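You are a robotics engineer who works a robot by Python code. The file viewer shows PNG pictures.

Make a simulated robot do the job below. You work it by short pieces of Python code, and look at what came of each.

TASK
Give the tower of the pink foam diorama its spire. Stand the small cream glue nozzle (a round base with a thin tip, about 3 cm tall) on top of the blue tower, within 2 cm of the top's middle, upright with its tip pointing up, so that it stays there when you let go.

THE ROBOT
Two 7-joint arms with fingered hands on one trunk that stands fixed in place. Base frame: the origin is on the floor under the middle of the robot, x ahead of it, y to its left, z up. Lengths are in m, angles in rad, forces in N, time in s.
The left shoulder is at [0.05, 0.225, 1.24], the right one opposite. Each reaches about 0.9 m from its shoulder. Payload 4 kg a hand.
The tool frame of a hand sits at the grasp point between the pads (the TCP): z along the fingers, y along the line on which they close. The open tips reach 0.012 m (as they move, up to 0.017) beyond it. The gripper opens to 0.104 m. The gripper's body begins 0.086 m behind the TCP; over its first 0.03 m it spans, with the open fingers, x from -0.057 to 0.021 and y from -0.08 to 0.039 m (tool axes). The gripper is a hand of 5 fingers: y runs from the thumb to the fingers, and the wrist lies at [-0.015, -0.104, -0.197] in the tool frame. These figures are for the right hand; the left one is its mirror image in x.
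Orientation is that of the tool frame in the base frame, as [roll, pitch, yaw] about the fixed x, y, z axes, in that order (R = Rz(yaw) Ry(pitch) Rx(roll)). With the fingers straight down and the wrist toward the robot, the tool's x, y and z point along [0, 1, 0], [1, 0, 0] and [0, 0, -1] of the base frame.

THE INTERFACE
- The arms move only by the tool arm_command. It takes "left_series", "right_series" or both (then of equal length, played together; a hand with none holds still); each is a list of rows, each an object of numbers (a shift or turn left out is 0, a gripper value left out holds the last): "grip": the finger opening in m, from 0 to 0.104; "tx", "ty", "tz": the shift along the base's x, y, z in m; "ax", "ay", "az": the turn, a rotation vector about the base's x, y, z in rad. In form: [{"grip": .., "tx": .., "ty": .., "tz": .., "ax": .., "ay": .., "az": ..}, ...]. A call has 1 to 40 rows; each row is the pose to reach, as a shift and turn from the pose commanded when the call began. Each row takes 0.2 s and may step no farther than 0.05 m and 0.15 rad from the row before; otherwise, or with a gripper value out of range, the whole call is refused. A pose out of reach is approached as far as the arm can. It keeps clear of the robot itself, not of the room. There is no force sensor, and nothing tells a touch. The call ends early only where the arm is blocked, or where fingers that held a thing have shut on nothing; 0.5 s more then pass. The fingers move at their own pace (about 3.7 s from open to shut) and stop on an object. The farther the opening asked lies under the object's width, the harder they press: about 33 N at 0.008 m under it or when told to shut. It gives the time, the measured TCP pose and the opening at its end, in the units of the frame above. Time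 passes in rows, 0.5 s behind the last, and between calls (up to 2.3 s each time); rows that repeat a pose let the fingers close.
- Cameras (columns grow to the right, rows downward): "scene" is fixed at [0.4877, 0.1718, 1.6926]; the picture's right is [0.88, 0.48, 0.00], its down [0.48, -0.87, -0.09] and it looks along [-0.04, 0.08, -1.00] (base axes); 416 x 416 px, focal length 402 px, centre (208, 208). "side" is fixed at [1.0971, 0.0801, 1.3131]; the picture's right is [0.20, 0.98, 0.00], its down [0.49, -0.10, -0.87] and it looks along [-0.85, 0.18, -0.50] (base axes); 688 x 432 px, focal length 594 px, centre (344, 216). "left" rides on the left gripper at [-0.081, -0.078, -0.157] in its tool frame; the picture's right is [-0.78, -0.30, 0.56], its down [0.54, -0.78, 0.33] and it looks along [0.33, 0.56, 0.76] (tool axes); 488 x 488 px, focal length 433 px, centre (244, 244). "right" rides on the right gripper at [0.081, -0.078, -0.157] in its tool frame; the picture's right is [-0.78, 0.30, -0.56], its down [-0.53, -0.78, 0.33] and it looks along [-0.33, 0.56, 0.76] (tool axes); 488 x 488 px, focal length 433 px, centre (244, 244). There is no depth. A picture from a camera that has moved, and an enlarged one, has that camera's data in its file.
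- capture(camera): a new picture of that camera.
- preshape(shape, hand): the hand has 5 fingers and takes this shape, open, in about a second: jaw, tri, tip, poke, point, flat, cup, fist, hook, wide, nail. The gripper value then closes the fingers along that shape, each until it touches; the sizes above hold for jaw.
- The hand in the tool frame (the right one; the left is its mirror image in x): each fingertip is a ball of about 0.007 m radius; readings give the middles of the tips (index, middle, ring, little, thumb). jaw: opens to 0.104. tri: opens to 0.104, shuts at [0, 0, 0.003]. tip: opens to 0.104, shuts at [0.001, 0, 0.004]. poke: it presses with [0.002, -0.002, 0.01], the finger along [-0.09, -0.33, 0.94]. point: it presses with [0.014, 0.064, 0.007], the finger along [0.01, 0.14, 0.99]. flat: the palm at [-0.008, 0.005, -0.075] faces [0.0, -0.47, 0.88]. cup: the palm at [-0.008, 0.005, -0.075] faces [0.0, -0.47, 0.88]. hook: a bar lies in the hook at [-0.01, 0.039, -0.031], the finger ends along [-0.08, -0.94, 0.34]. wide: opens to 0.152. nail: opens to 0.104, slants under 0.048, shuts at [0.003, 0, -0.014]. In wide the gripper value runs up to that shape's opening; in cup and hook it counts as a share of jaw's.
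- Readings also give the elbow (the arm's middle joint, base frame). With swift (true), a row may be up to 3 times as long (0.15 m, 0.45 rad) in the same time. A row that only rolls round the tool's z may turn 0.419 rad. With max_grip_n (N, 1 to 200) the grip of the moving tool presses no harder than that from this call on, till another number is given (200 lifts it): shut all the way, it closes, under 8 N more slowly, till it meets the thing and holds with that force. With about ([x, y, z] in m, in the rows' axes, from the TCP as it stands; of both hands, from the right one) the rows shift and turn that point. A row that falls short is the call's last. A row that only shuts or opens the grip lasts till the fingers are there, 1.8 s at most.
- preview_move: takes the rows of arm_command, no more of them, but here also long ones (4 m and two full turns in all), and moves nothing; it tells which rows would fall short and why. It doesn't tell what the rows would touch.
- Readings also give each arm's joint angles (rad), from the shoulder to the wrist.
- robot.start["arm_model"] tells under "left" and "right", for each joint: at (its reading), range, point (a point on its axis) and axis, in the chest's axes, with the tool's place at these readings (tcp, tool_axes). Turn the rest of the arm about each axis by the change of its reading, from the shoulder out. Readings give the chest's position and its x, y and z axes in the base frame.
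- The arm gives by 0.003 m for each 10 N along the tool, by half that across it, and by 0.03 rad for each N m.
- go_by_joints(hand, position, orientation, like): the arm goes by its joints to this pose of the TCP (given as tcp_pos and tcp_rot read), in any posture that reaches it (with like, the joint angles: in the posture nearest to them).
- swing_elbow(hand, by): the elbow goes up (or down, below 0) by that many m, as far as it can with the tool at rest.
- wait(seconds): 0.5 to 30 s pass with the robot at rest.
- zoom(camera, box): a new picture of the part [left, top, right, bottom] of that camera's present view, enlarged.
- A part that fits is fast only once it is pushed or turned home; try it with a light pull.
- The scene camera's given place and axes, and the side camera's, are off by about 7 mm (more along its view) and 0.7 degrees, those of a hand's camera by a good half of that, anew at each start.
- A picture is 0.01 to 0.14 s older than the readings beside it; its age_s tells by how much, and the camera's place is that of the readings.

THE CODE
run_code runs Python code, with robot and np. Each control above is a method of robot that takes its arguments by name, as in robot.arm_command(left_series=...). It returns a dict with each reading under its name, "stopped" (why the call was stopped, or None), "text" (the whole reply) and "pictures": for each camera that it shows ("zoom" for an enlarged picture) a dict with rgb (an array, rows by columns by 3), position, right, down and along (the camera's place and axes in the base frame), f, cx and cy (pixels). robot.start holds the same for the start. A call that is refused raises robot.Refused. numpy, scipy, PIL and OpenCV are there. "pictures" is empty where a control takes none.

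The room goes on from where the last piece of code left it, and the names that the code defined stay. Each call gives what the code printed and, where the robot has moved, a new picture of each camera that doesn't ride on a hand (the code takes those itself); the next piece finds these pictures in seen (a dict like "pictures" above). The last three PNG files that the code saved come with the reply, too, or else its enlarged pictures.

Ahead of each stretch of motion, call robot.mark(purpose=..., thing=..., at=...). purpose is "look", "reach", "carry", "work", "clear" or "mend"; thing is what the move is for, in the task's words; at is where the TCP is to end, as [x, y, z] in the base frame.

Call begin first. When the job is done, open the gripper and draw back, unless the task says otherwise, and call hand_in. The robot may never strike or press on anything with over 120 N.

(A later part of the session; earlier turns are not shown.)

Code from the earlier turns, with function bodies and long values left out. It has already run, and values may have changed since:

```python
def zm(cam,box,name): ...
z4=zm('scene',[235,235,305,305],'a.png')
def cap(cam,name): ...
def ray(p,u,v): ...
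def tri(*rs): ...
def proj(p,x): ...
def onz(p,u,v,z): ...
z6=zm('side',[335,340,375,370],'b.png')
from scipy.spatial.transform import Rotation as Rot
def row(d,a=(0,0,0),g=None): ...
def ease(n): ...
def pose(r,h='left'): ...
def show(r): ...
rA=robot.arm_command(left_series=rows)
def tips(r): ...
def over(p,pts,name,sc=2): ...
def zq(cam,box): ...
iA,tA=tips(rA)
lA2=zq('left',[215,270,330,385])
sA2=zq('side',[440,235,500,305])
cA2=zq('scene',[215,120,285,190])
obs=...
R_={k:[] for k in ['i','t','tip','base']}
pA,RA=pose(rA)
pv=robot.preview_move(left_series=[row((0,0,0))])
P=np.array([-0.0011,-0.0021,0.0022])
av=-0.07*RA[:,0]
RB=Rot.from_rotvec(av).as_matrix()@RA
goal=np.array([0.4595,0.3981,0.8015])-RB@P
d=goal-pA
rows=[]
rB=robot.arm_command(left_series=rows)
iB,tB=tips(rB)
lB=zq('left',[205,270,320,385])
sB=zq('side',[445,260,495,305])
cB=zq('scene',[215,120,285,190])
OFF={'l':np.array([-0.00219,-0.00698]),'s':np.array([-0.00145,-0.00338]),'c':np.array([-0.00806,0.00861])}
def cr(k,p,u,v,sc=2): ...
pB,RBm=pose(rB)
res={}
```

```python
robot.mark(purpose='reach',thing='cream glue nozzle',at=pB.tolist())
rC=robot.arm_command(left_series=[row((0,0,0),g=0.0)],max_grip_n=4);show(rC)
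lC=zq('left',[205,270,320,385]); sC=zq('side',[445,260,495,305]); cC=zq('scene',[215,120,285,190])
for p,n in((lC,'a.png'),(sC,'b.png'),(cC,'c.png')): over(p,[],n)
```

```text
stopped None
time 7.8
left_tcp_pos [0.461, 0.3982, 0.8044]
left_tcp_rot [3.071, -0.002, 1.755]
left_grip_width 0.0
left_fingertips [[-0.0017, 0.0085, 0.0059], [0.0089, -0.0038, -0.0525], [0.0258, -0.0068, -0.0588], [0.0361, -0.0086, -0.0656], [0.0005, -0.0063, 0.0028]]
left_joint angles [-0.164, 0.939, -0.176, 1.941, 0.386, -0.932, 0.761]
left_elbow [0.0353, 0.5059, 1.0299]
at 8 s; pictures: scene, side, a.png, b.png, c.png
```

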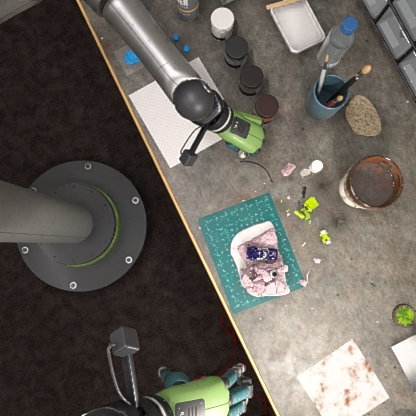

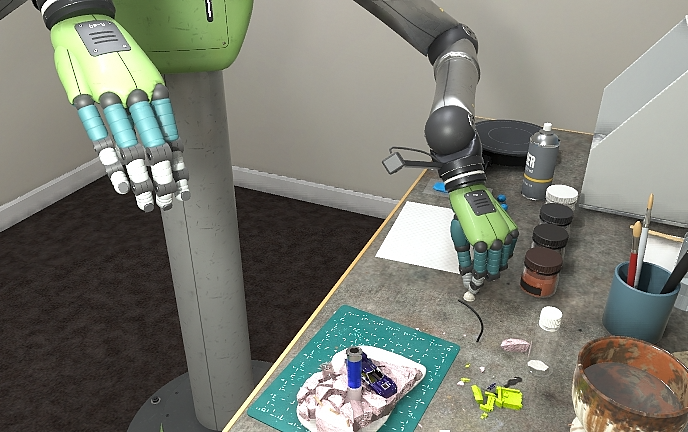

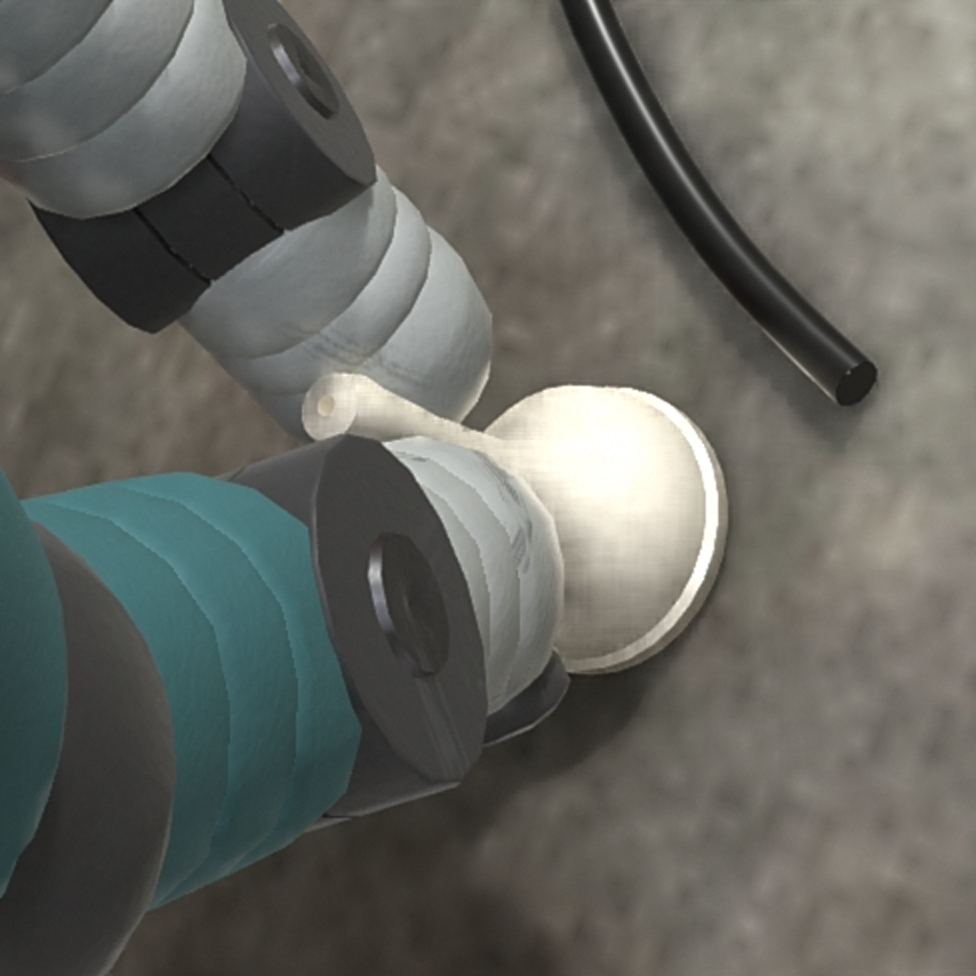

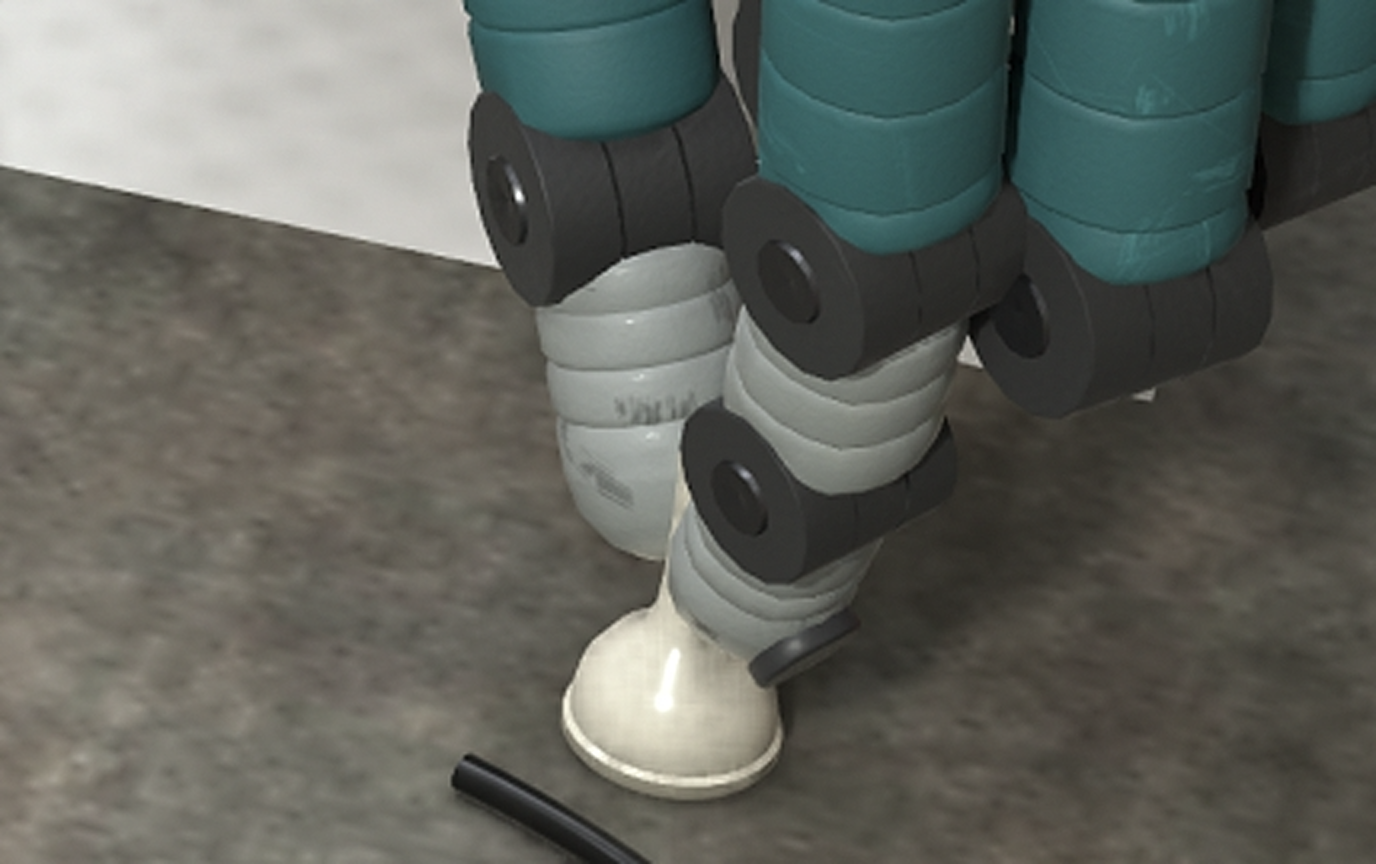

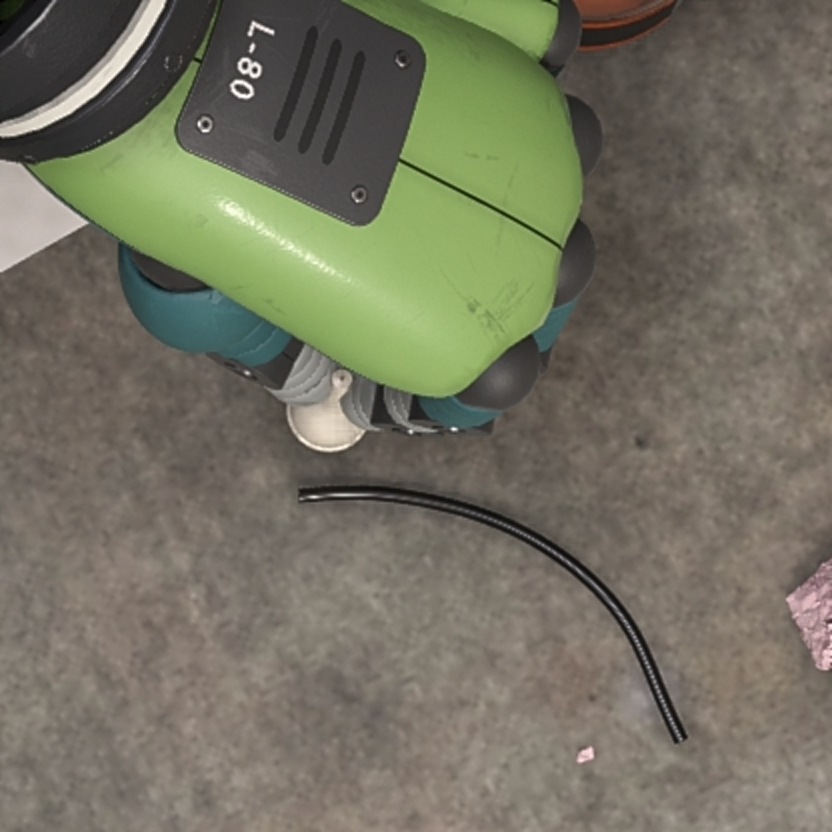

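```python
print('tower',tri(cr('s',z6,333,149,1),cr('c',z4,235,233,1)))
robot.mark(purpose='carry',thing='cream glue nozzle',at=[0.637,0.190,0.901])
rows=[row((0,0,0.035*s)) for s in ease(6)]
rD=robot.arm_command(left_series=rows);show(rD)
lD=zq('left',[205,270,320,385]); sD=zq('side',[447,240,497,285]); cD=zq('scene',[215,120,285,190])
for p,n in((lD,'a.png'),(sD,'b.png'),(cD,'c.png')): over(p,[],n)
```

```text
tower (array([0.6367, 0.1891, 0.8777]), [0.0018, 0.0018])
stopped None
time 9.4
left_tcp_pos [0.4625, 0.3973, 0.8399]
left_tcp_rot [3.072, -0.004, 1.76]
left_grip_width 0.0
left_fingertips [[-0.0017, 0.0085, 0.0059], [0.009, -0.0038, -0.0542], [0.0247, -0.0061, -0.0609], [0.0359, -0.0073, -0.0661], [0.0005, -0.0063, 0.0028]]
left_joint angles [-0.164, 0.991, -0.133, 2.016, 0.445, -1.002, 0.771]
left_elbow [0.0346, 0.5166, 1.0474]
at 9 s; pictures: scene, side, a.png, b.png, c.png
```

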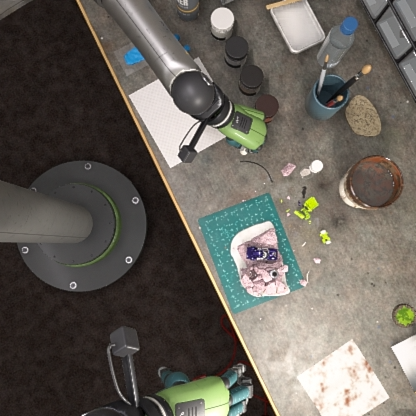

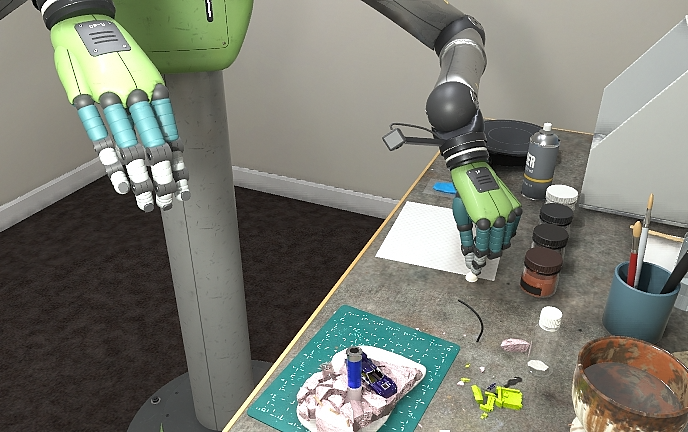

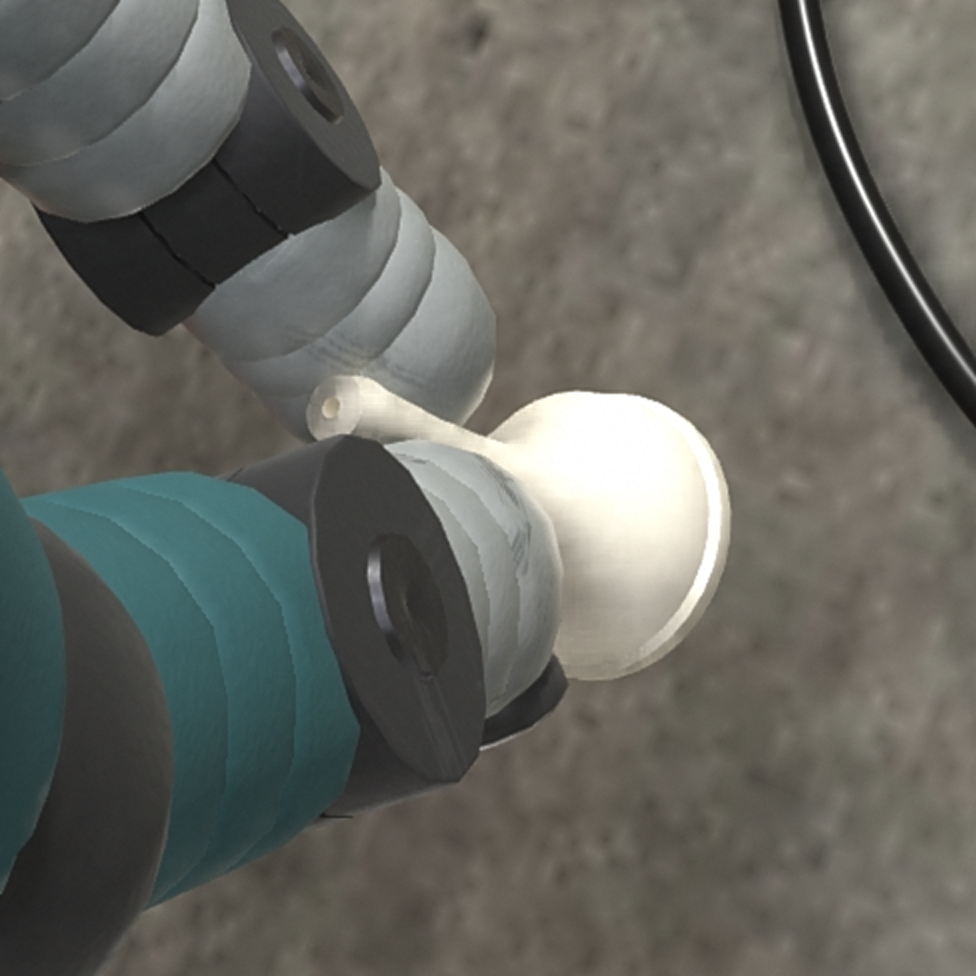

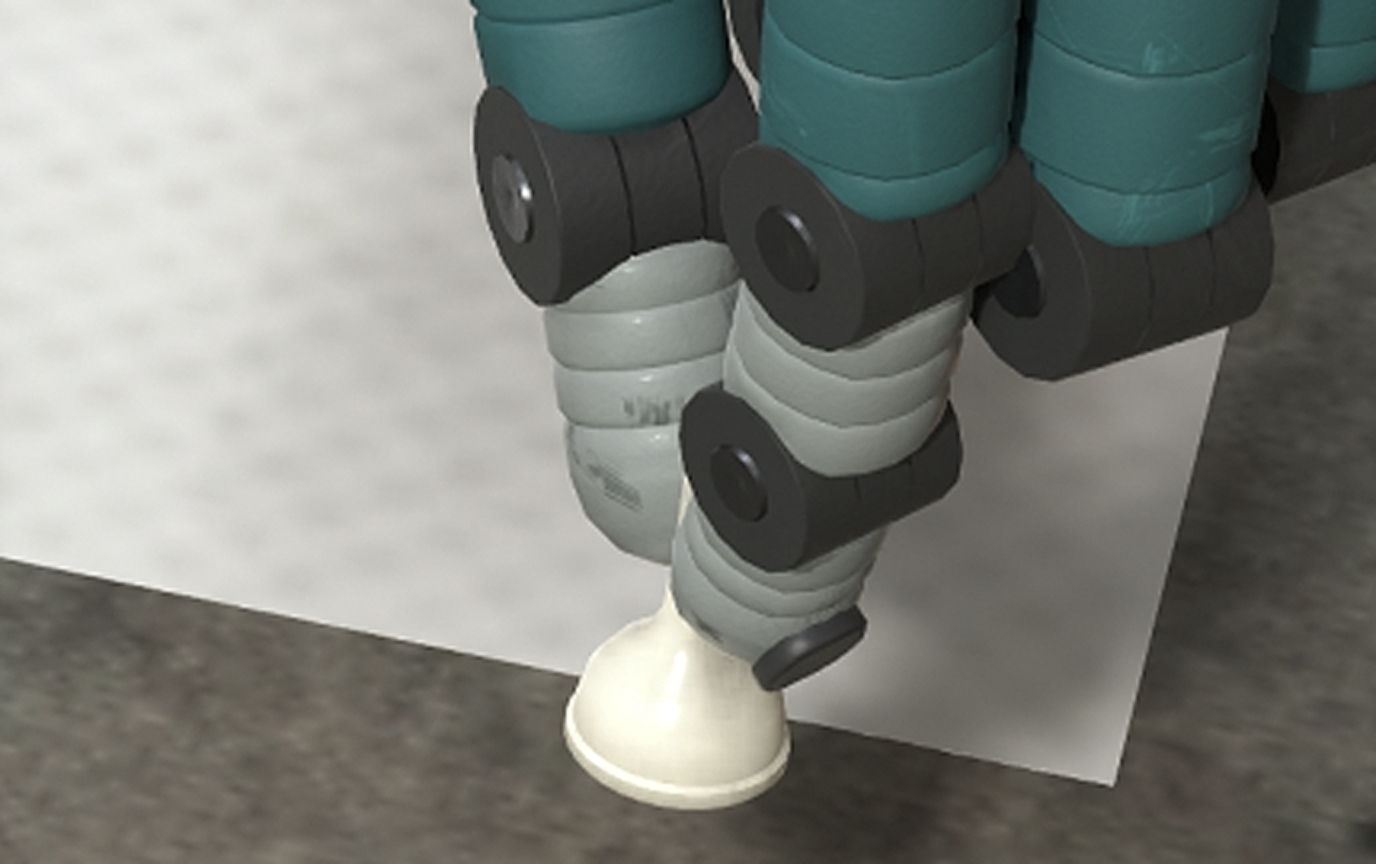

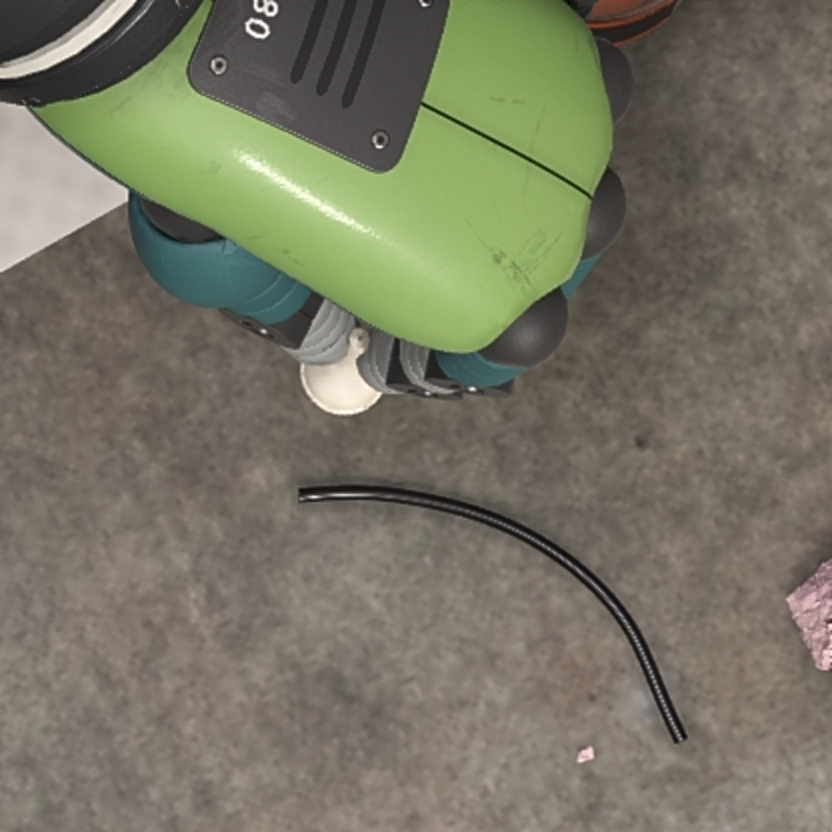

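```python
pD,RD=pose(rD)
goal=np.array([0.637,0.189,0.919]);d=goal-pD
c1=np.array([0.03,-0.035,0.08]);c2=d+np.array([-0.03,0.035,0.03])
rows=[row(3*(1-s)**2*s*c1+3*(1-s)*s*s*c2+s**3*d) for s in ease(18)]
pv=robot.preview_move(left_series=rows);print(pv['text'])
if 'every row is in reach' in pv['text']:
    robot.mark(purpose='carry',thing='cream glue nozzle',at=goal.tolist())
    rE=robot.arm_command(left_series=rows);show(rE)
    lE=zq('left',[220,275,335,390]); sE=zq('side',[330,320,380,365]); cE=zq('scene',[242,238,312,308])
    for p,n in((lE,'a.png'),(sE,'b.png'),(cE,'c.png')): over(p,[],n)
```

```text
every row is in reach
left fingertips at the last pose, as now bent (base frame): [[0.645, 0.191, 0.914], [0.627, 0.198, 0.972], [0.622, 0.213, 0.979], [0.618, 0.223, 0.984], [0.63, 0.189, 0.915]]
stopped None
time 13.5
left_tcp_pos [0.6364, 0.19, 0.9181]
left_tcp_rot [3.071, -0.001, 1.757]
left_grip_width 0.0
left_fingertips [[-0.0017, 0.006, 0.0042], [0.009, -0.0038, -0.0542], [0.0247, -0.0061, -0.0609], [0.0361, -0.0077, -0.0667], [0.0001, -0.0048, 0.0032]]
left_joint angles [0.663, 0.422, -0.607, 1.663, 0.22, -1.457, 0.757]
left_elbow [0.2639, 0.358, 0.9946]
at 13 s; pictures: scene, side, a.png, b.png, c.png
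```

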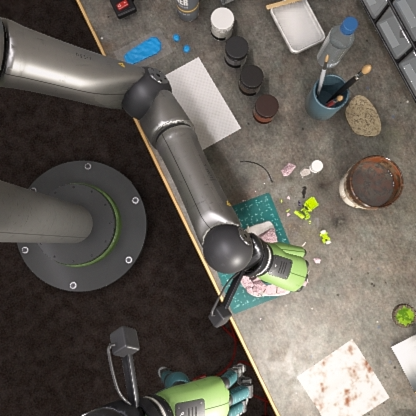

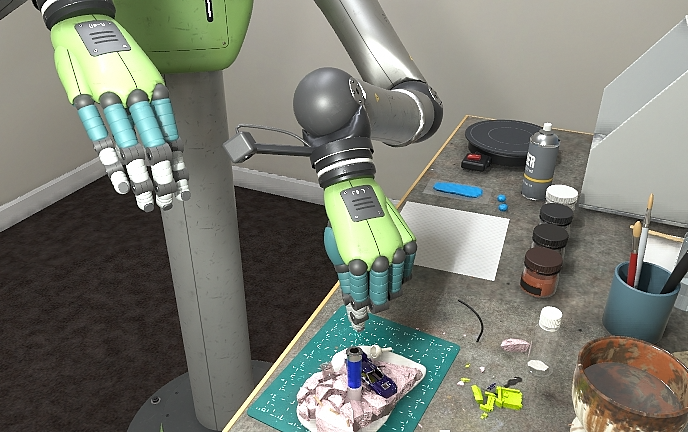

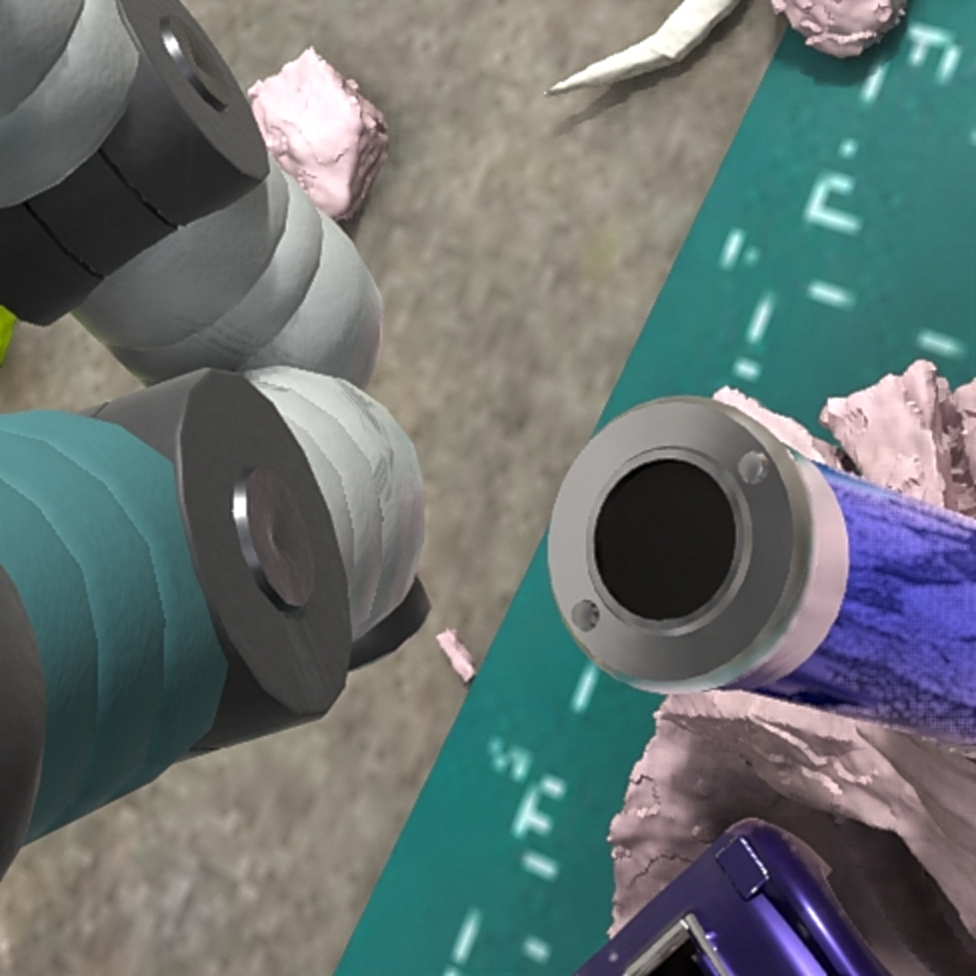

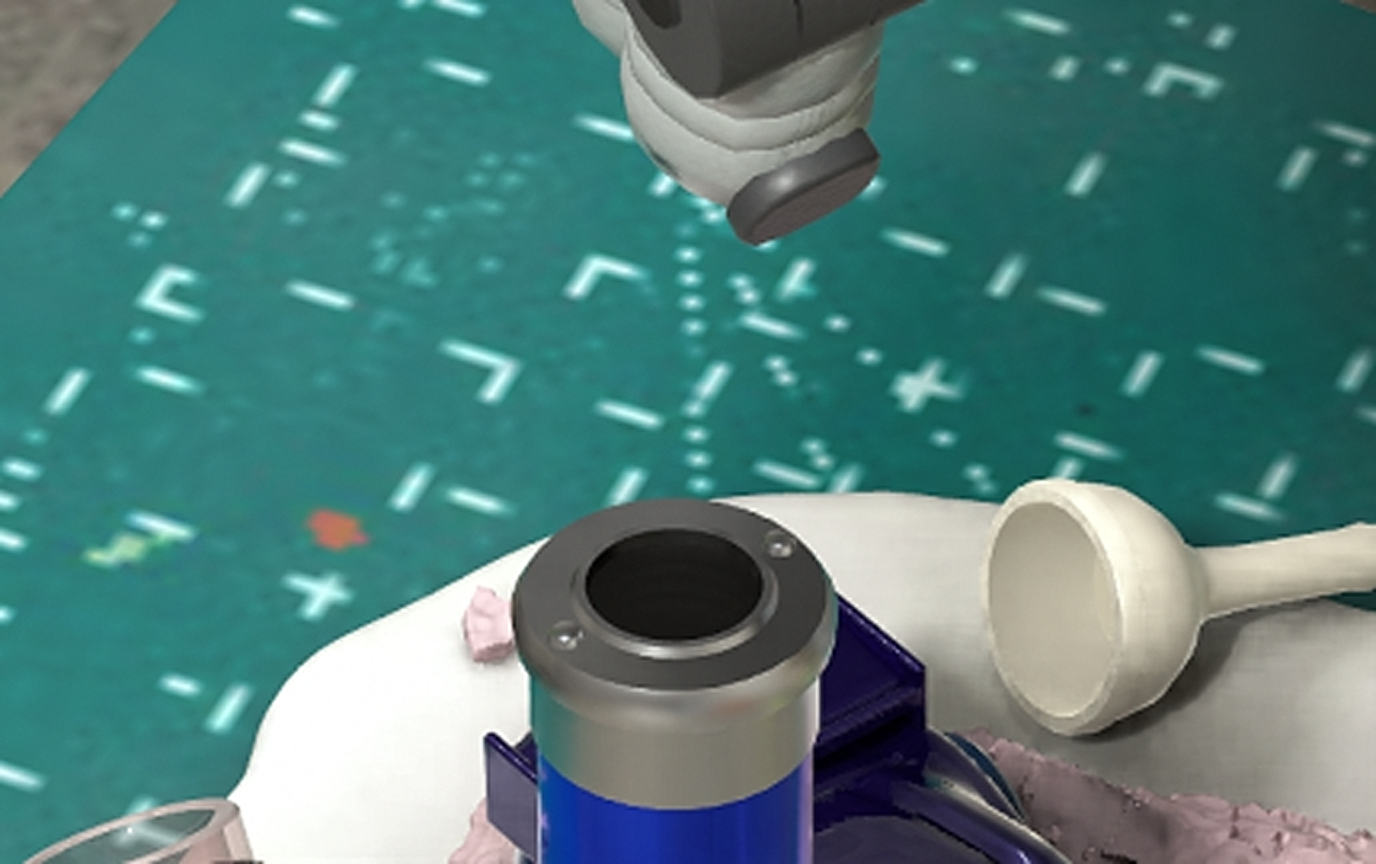

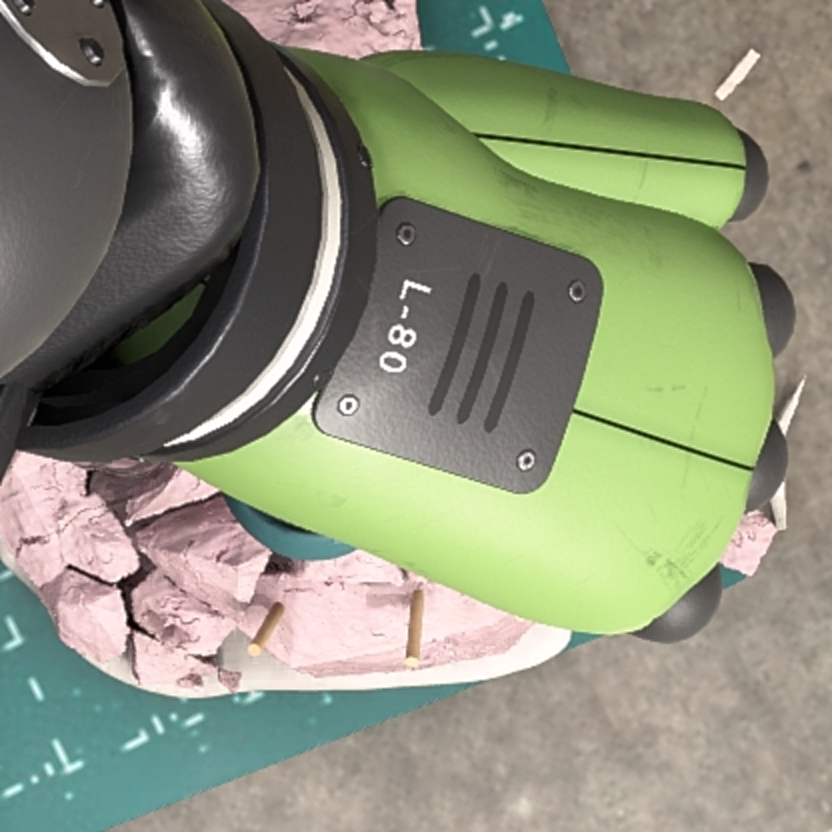

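```python
print('tower',tri(cr('s',sE,674,583),cr('l',lE,665,540)),tri(cr('s',sE,674,583),cr('l',lE,665,540),cr('c',z4,235,233,1)))
sF=zq('side',[345,330,425,385]); over(sF,[],'a.png')
lF=robot.capture(camera='left')['pictures']['left'];over(lF,[],'b.png')
cF=zq('scene',[215,195,305,285]);over(cF,[],'c.png')
```

```text
tower (array([0.6367, 0.1868, 0.8775]), [0.0006, 0.0006]) (array([0.6368, 0.1884, 0.8768]), [0.0013, 0.0017, 0.0026])
at 13 s; pictures: a.png, b.png, c.png
```

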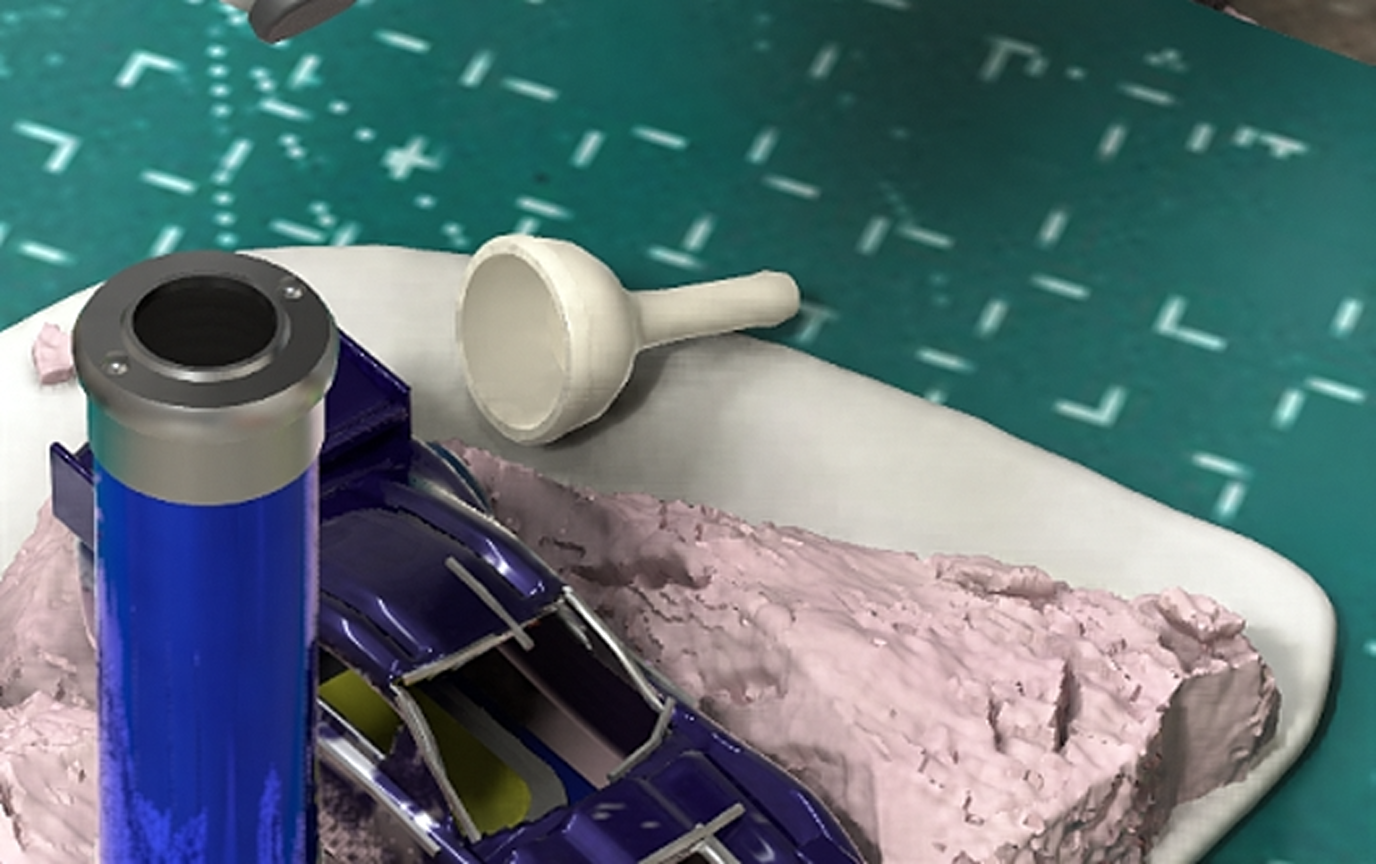

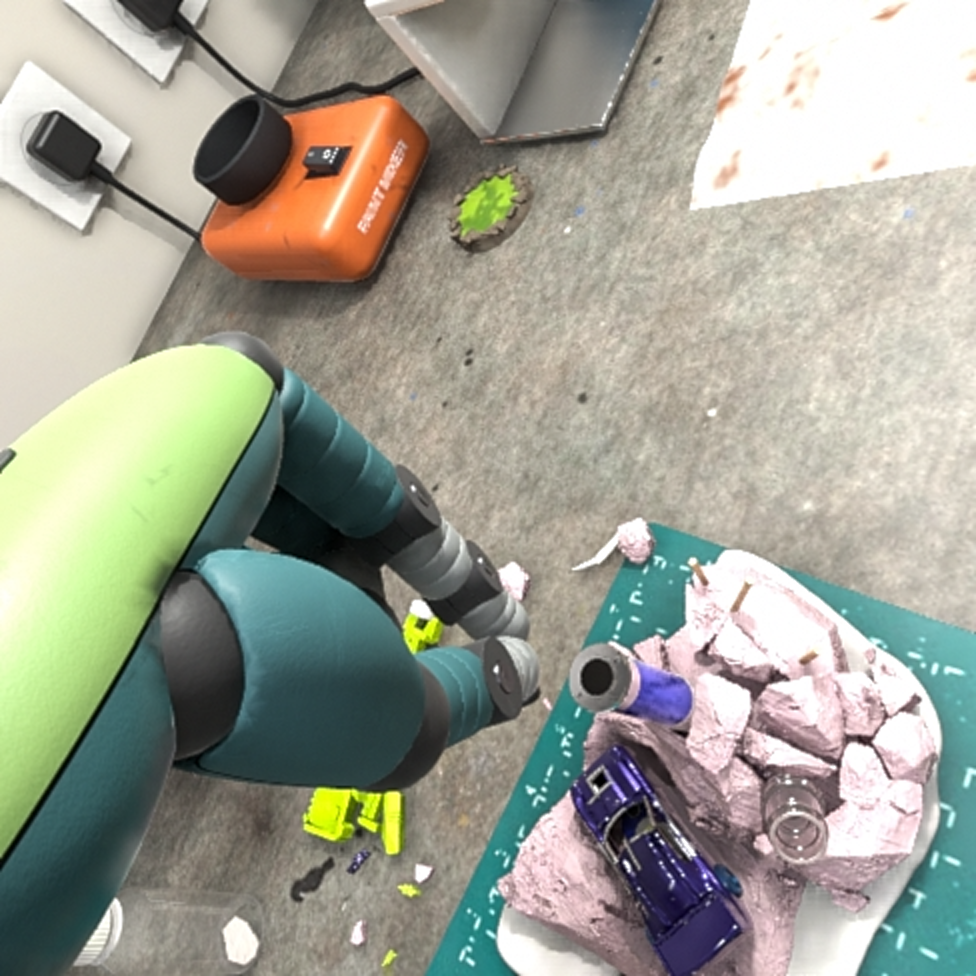

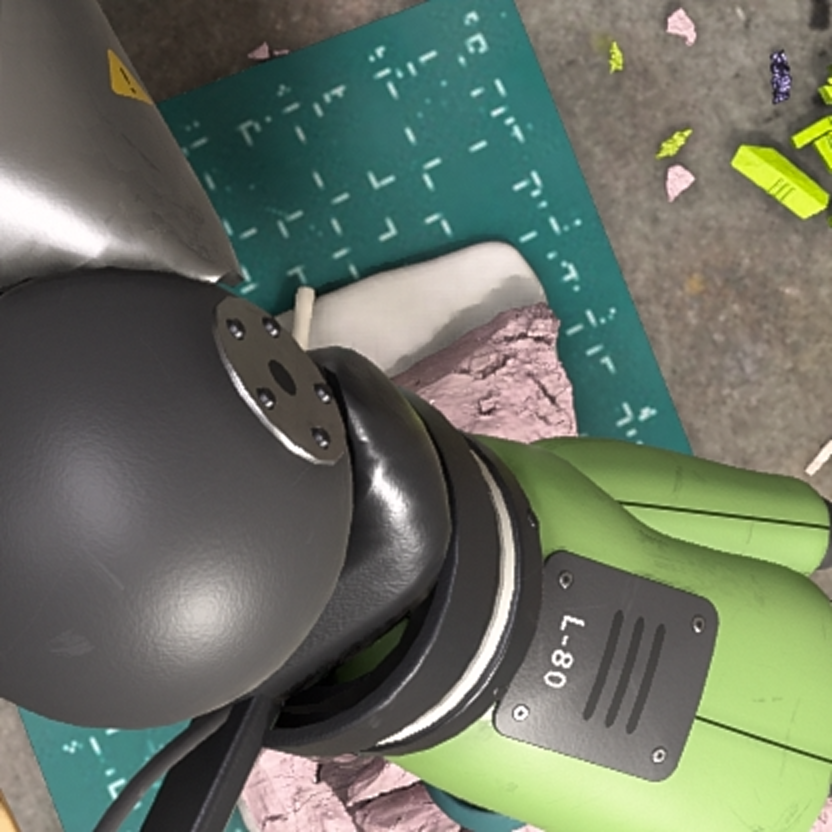

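```python
print('tip',tri(cr('s',sF,792,297),cr('c',cF,306,289)))
print('neck',tri(cr('s',sF,655,320),cr('c',cF,301,345)))
sG=zq('side',[362,340,398,364]); over(sG,[],'a.png')
cG=zq('scene',[230,212,270,252]);over(cG,[],'b.png')
rG=robot.capture(camera='right')['pictures']['right'];over(rG,[],'c.png')
print('spoiler',tri(cr('s',sF,410,388),cr('c',z4,72,73,1)),tri(cr('s',sF,52,447),cr('c',z4,70,141,1)))
print('foam corner',tri(cr('s',sF,1215,600),cr('c',cF,545,308)))
print('foam left',tri(cr('s',sF,445,440),cr('c',z4,17,66,1)))
```

```text
tip (array([0.5508, 0.2572, 0.7899]), [0.0011, 0.0011])
neck (array([0.5558, 0.2443, 0.7944]), [0.0012, 0.0012])
spoiler (array([0.5704, 0.2171, 0.8054]), [0.002, 0.002]) (array([0.5801, 0.1907, 0.8135]), [0.002, 0.002])
foam corner (array([0.6017, 0.2778, 0.8015]), [0.0031, 0.0031])
foam left (array([0.5544, 0.2171, 0.7849]), [0.0089, 0.0089])
at 13 s; pictures: a.png, b.png, c.png
```

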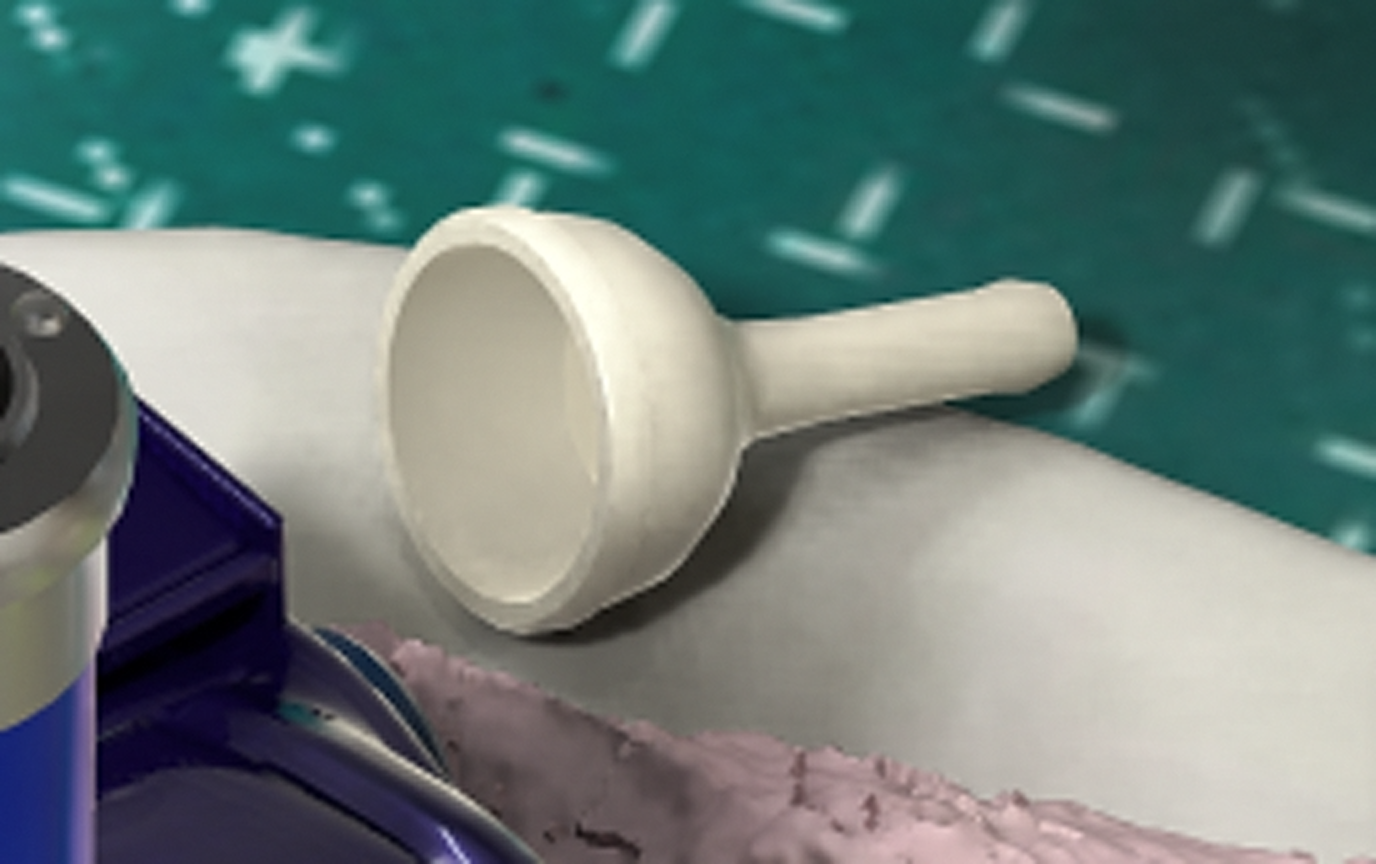

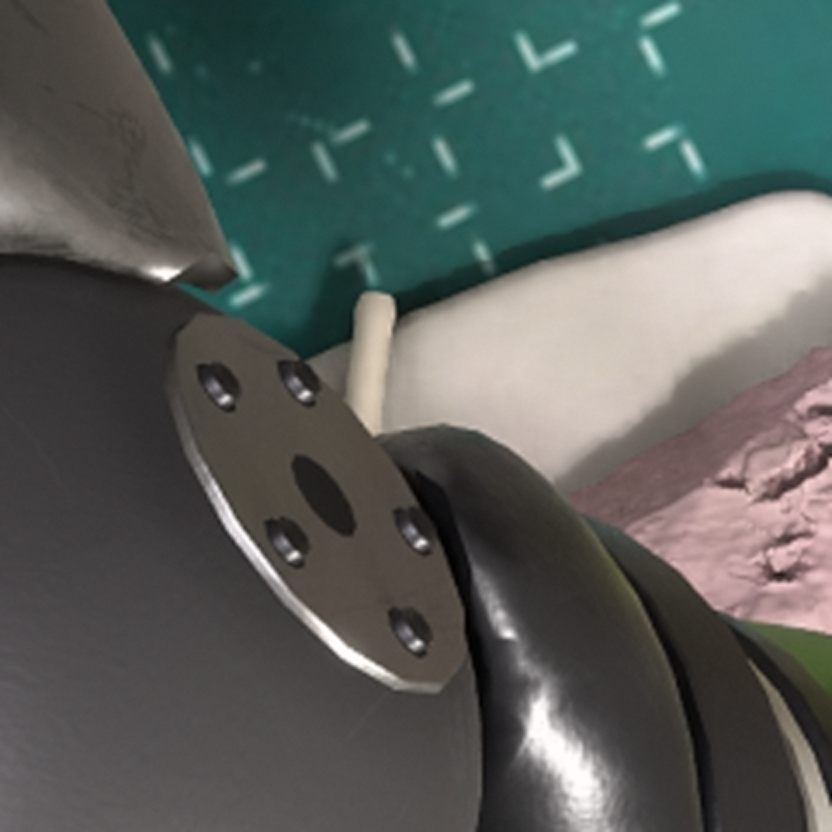

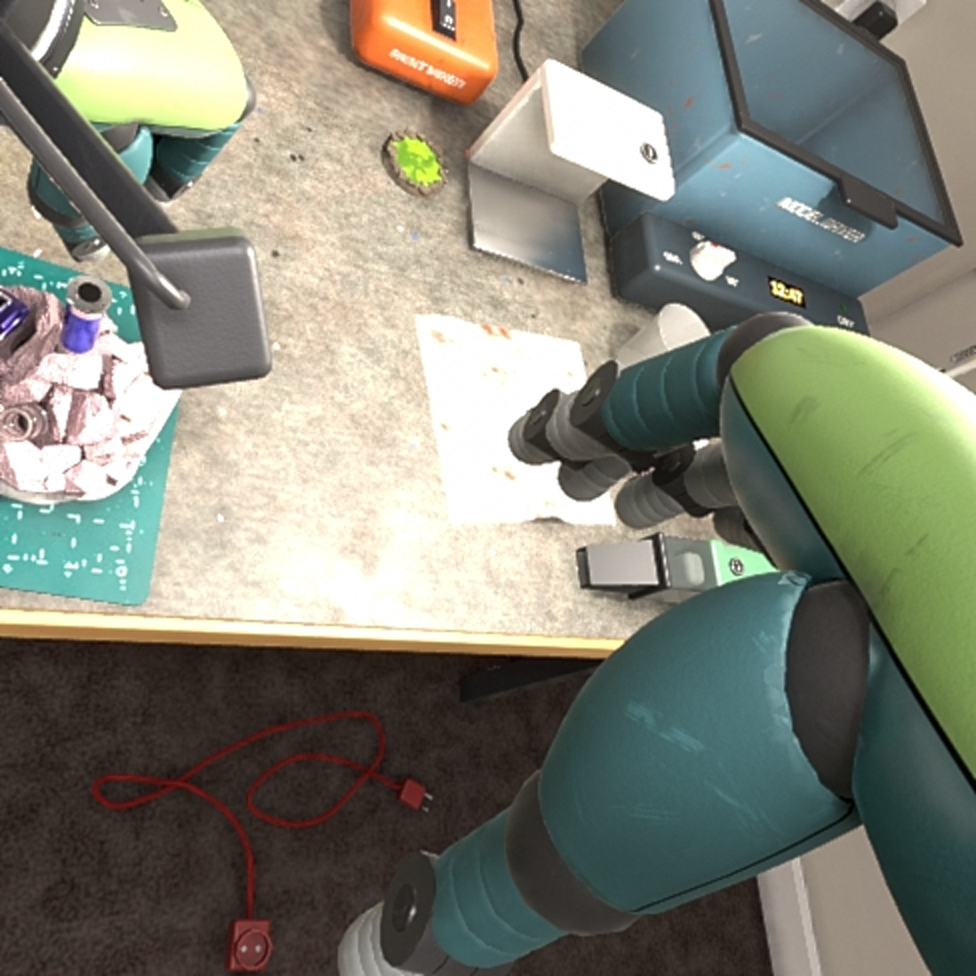

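```python
pC,RC=pose(rC)
def tl(x,p,R): return (R.T@(x-p)).round(4)
x,e=tri(cr('l',lC,303,70),cr('s',sC,740,497));print('index DIP hub C',tl(x,pC,RC),e)
x,e=tri(cr('l',lC,408,605),cr('s',sC,507,198));print('thumb IP hub C',tl(x,pC,RC),e)
x,e=tri(cr('l',lB,487,893),cr('s',sB,418,108));print('thumb IP hub B',tl(x,pB,RBm),e)
def onplane(r,p,R,xv):
    o,d=r;o=R.T@(o-p);d=R.T@d;return (o+d*(xv-o[0])/d[0]).round(4)
print('index DIP B',onplane(cr('s',sB,845,575),pB,RBm,-0.009),'PIP',onplane(cr('s',sB,886,347),pB,RBm,-0.012))
print('nail B',onplane(cr('s',sB,845,745),pB,RBm,-0.004),onplane(cr('s',sB,952,697),pB,RBm,0.006))
AM=robot.start['arm_model']['left'];CH=np.array([0,0,1.24])
def fk(q):
    R=np.eye(3);t=np.zeros(3);pts=[]
    for i in range(7):
        a=np.array(AM['axis'][i]);p=np.array(AM['point'][i])
        pts.append(R@p+t+CH)
        Ri=Rot.from_rotvec(a/np.linalg.norm(a)*(q[i]-AM['at'][i])).as_matrix()
        t=R@(p-Ri@p)+t;R=R@Ri
    return R@np.array(AM['tcp'])+t+CH,R@np.array(AM['tool_axes']).T,np.array(pts)
print(fk(rE['left_joint angles'])[0])
from scipy.optimize import least_squares
lo,hi=np.array(AM['range']).T
def ik(p,R,q0):
    f=lambda q:np.r_[(fk(q)[0]-p)*10,Rot.from_matrix(fk(q)[1]@R.T).as_rotvec(),0.01*(q-q0)]
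    s=least_squares(f,np.clip(q0,lo+1e-3,hi-1e-3),bounds=(lo,hi));return s.x,np.linalg.norm(s.fun[:6])
sd=np.array([-0.36,0.933,0]);ez=np.array([0,0,1.]);yd=np.array([0.933,0.36,0])
ph=np.radians(30)
Rg=np.c_[np.cos(ph)*sd-np.sin(ph)*ez,yd,-np.sin(ph)*sd-np.cos(ph)*ez];Rg=Rot.from_matrix(Rg).as_matrix()
qg,e=ik(np.array([0.558,0.238,0.80]),Rg,np.array(rE['left_joint angles']));print(qg.round(2),e,fk(qg)[2][3:].round(3))
for yaw in (-70,-90,-110,-130):
    Rf=Rot.from_rotvec(ez*np.radians(yaw)).as_matrix()@Rot.from_rotvec(yd*np.radians(108)).as_matrix()@Rg
    qf,e=ik(np.array([0.637,0.187,0.885]),Rf,qg);print(yaw,Rf.T.round(2).tolist(),qf.round(2),round(e,4),fk(qf)[2][[3,5,6]].round(3).tolist())
# rim ellipse -> pose of the lying nozzle
rim=np.array([(380,350),(395,285),(430,232),(480,208),(530,225),(575,290),(603,370),(612,450),(603,540),(570,605),(525,635),(470,612),(420,545),(390,460)])
rays=[cr('s',sG,*u) for u in rim]
def f(v):
    c=v[:3];a=np.array([np.cos(v[4])*np.cos(v[3]),np.cos(v[4])*np.sin(v[3]),np.sin(v[4])]);out=[]
    for o,d in rays:
        x=o+d*((c-o)@a)/(d@a);out.append(np.linalg.norm(x-c)-v[5])
    for (o,d),w in ((cr('s',sG,1055,328),2),(cr('c',cG,376,294),0.5)):
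        out+=list(w*np.cross(c+0.0277*a-o,d))
    return np.array(out)*1000
s=least_squares(f,[0.56,0.233,0.798,1.94,-0.3,0.0082]);print(s.x.round(4),np.degrees(s.x[3:5]),np.abs(s.fun).max())
```

```text
index DIP hub C [-0.0076  0.015  -0.0088] [0.0003, 0.0003]
thumb IP hub C [-0.0078 -0.0167 -0.0168] [0.0001, 0.0001]
thumb IP hub B [-0.0071 -0.0301 -0.0173] [0.0001, 0.0001]
index DIP B [-0.009   0.0304 -0.0121] PIP [-0.012   0.0369 -0.0358]
nail B [-0.004   0.0254  0.0071] [0.006  0.0241 0.0065]
[0.63634694 0.18941452 0.9188293 ]
[ 0.11  0.52 -0.26  1.74  0.45 -0.9   0.88] 0.00012754065622811716 [[0.104 0.395 0.938]
 [0.208 0.373 0.935]
 [0.42  0.305 0.963]
 [0.459 0.296 0.925]]
-70 [[0.16, 0.14, 0.98], [0.66, -0.75, -0.0], [0.74, 0.64, -0.21]] [ 0.44  0.5  -0.92  1.67 -0.72 -0.91  0.01] 0.0002 [[0.195, 0.378, 0.96], [0.425, 0.141, 0.941], [0.479, 0.144, 0.932]]
-90 [[0.19, 0.07, 0.98], [0.36, -0.93, -0.0], [0.91, 0.35, -0.21]] [ 0.38  0.65 -0.83  1.71 -0.61 -0.45 -0.07] 0.0001 [[0.169, 0.425, 0.977], [0.422, 0.216, 0.941], [0.474, 0.201, 0.932]]
-110 [[0.21, 0.0, 0.98], [0.02, -1.0, -0.0], [0.98, 0.02, -0.21]] [ 0.44  0.78 -0.85  1.61 -0.52  0.03 -0.08] 0.0002 [[0.172, 0.46, 1.01], [0.445, 0.288, 0.941], [0.489, 0.255, 0.932]]
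-130 [[0.2, -0.07, 0.98], [-0.32, -0.95, -0.0], [0.93, -0.32, -0.21]] [ 0.55  0.8  -0.87  1.39 -0.56  0.55 -0.05] 0.0003 [[0.195, 0.464, 1.029], [0.491, 0.347, 0.941], [0.521, 0.302, 0.932]]
[ 0.5583  0.2308  0.7971  1.8779 -0.2687  0.0079] [107.59642246 -15.39663066] 1.130231556170487
at 13 s; pictures: none, as the robot has not moved
```

```python
def grasp_R(head,dip,lean,roll):
    head,dip,lean,roll=np.radians([head,dip,lean,roll])
    sd=np.array([np.cos(head),np.sin(head),0]);yd=np.array([np.sin(head),-np.cos(head),0])
    a=np.cos(dip)*sd-np.sin(dip)*ez
    R=np.c_[np.cos(lean)*sd-np.sin(lean)*ez,yd,-np.sin(lean)*sd-np.cos(lean)*ez]
    return Rot.from_rotvec(-a*roll).as_matrix()@R,a
Rg,a=grasp_R(109,16,30,10);print(Rg.T.round(3))
pE,RE=pose(rE)
pin=np.array([0.5583,0.2308,0.7971])+0.005*a
goal=pin-Rg@np.array([0,0,0.0035])+np.array([0,0.004,0.030])
d=goal-pE;av=Rot.from_matrix(Rg@RE.T).as_rotvec()
c1=np.array([d[0]*0.4,d[1]*0.4,0.003]);c2=d+np.array([0.003,0.003,0.05])
rows=[row(3*(1-s)**2*s*c1+3*(1-s)*s*s*c2+s**3*d,av*s,0.024) for s in ease(13)]
pv=robot.preview_move(left_series=rows);print(pv['text'])
if 'every row is in reach' in pv['text']:
    robot.mark(purpose='mend',thing='cream glue nozzle',at=(goal-[0,0.004,0.03]).tolist())
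    rH=robot.arm_command(left_series=rows);show(rH)
    lH=zq('left',[200,255,360,415]); sH=zq('side',[345,315,420,375]); cH=zq('scene',[218,205,278,265])
    for p,n in((lH,'a.png'),(sH,'b.png'),(cH,'c.png')): over(p,[],n)
```

```text
[[-0.243  0.833 -0.496]
 [ 0.916  0.366  0.167]
 [ 0.321 -0.414 -0.852]]
every row is in reach
left fingertips at the last pose, as now bent (base frame): [[0.563, 0.24, 0.828], [0.532, 0.269, 0.87], [0.524, 0.285, 0.868], [0.519, 0.297, 0.866], [0.552, 0.238, 0.826]]
stopped None
time 16.5
left_tcp_pos [0.5561, 0.2407, 0.8279]
left_tcp_rot [2.947, 0.518, 1.858]
left_grip_width 0.0255
left_fingertips [[0.0007, 0.0203, 0.0037], [0.0091, -0.0044, -0.0472], [0.0248, -0.0072, -0.0554], [0.0363, -0.0076, -0.0613], [0.0, -0.0207, 0.0032]]
left_joint angles [0.051, 0.579, -0.286, 1.852, 0.276, -0.787, 1.021]
left_elbow [0.0842, 0.4128, 0.9448]
at 17 s; pictures: scene, side, a.png, b.png, c.png
```

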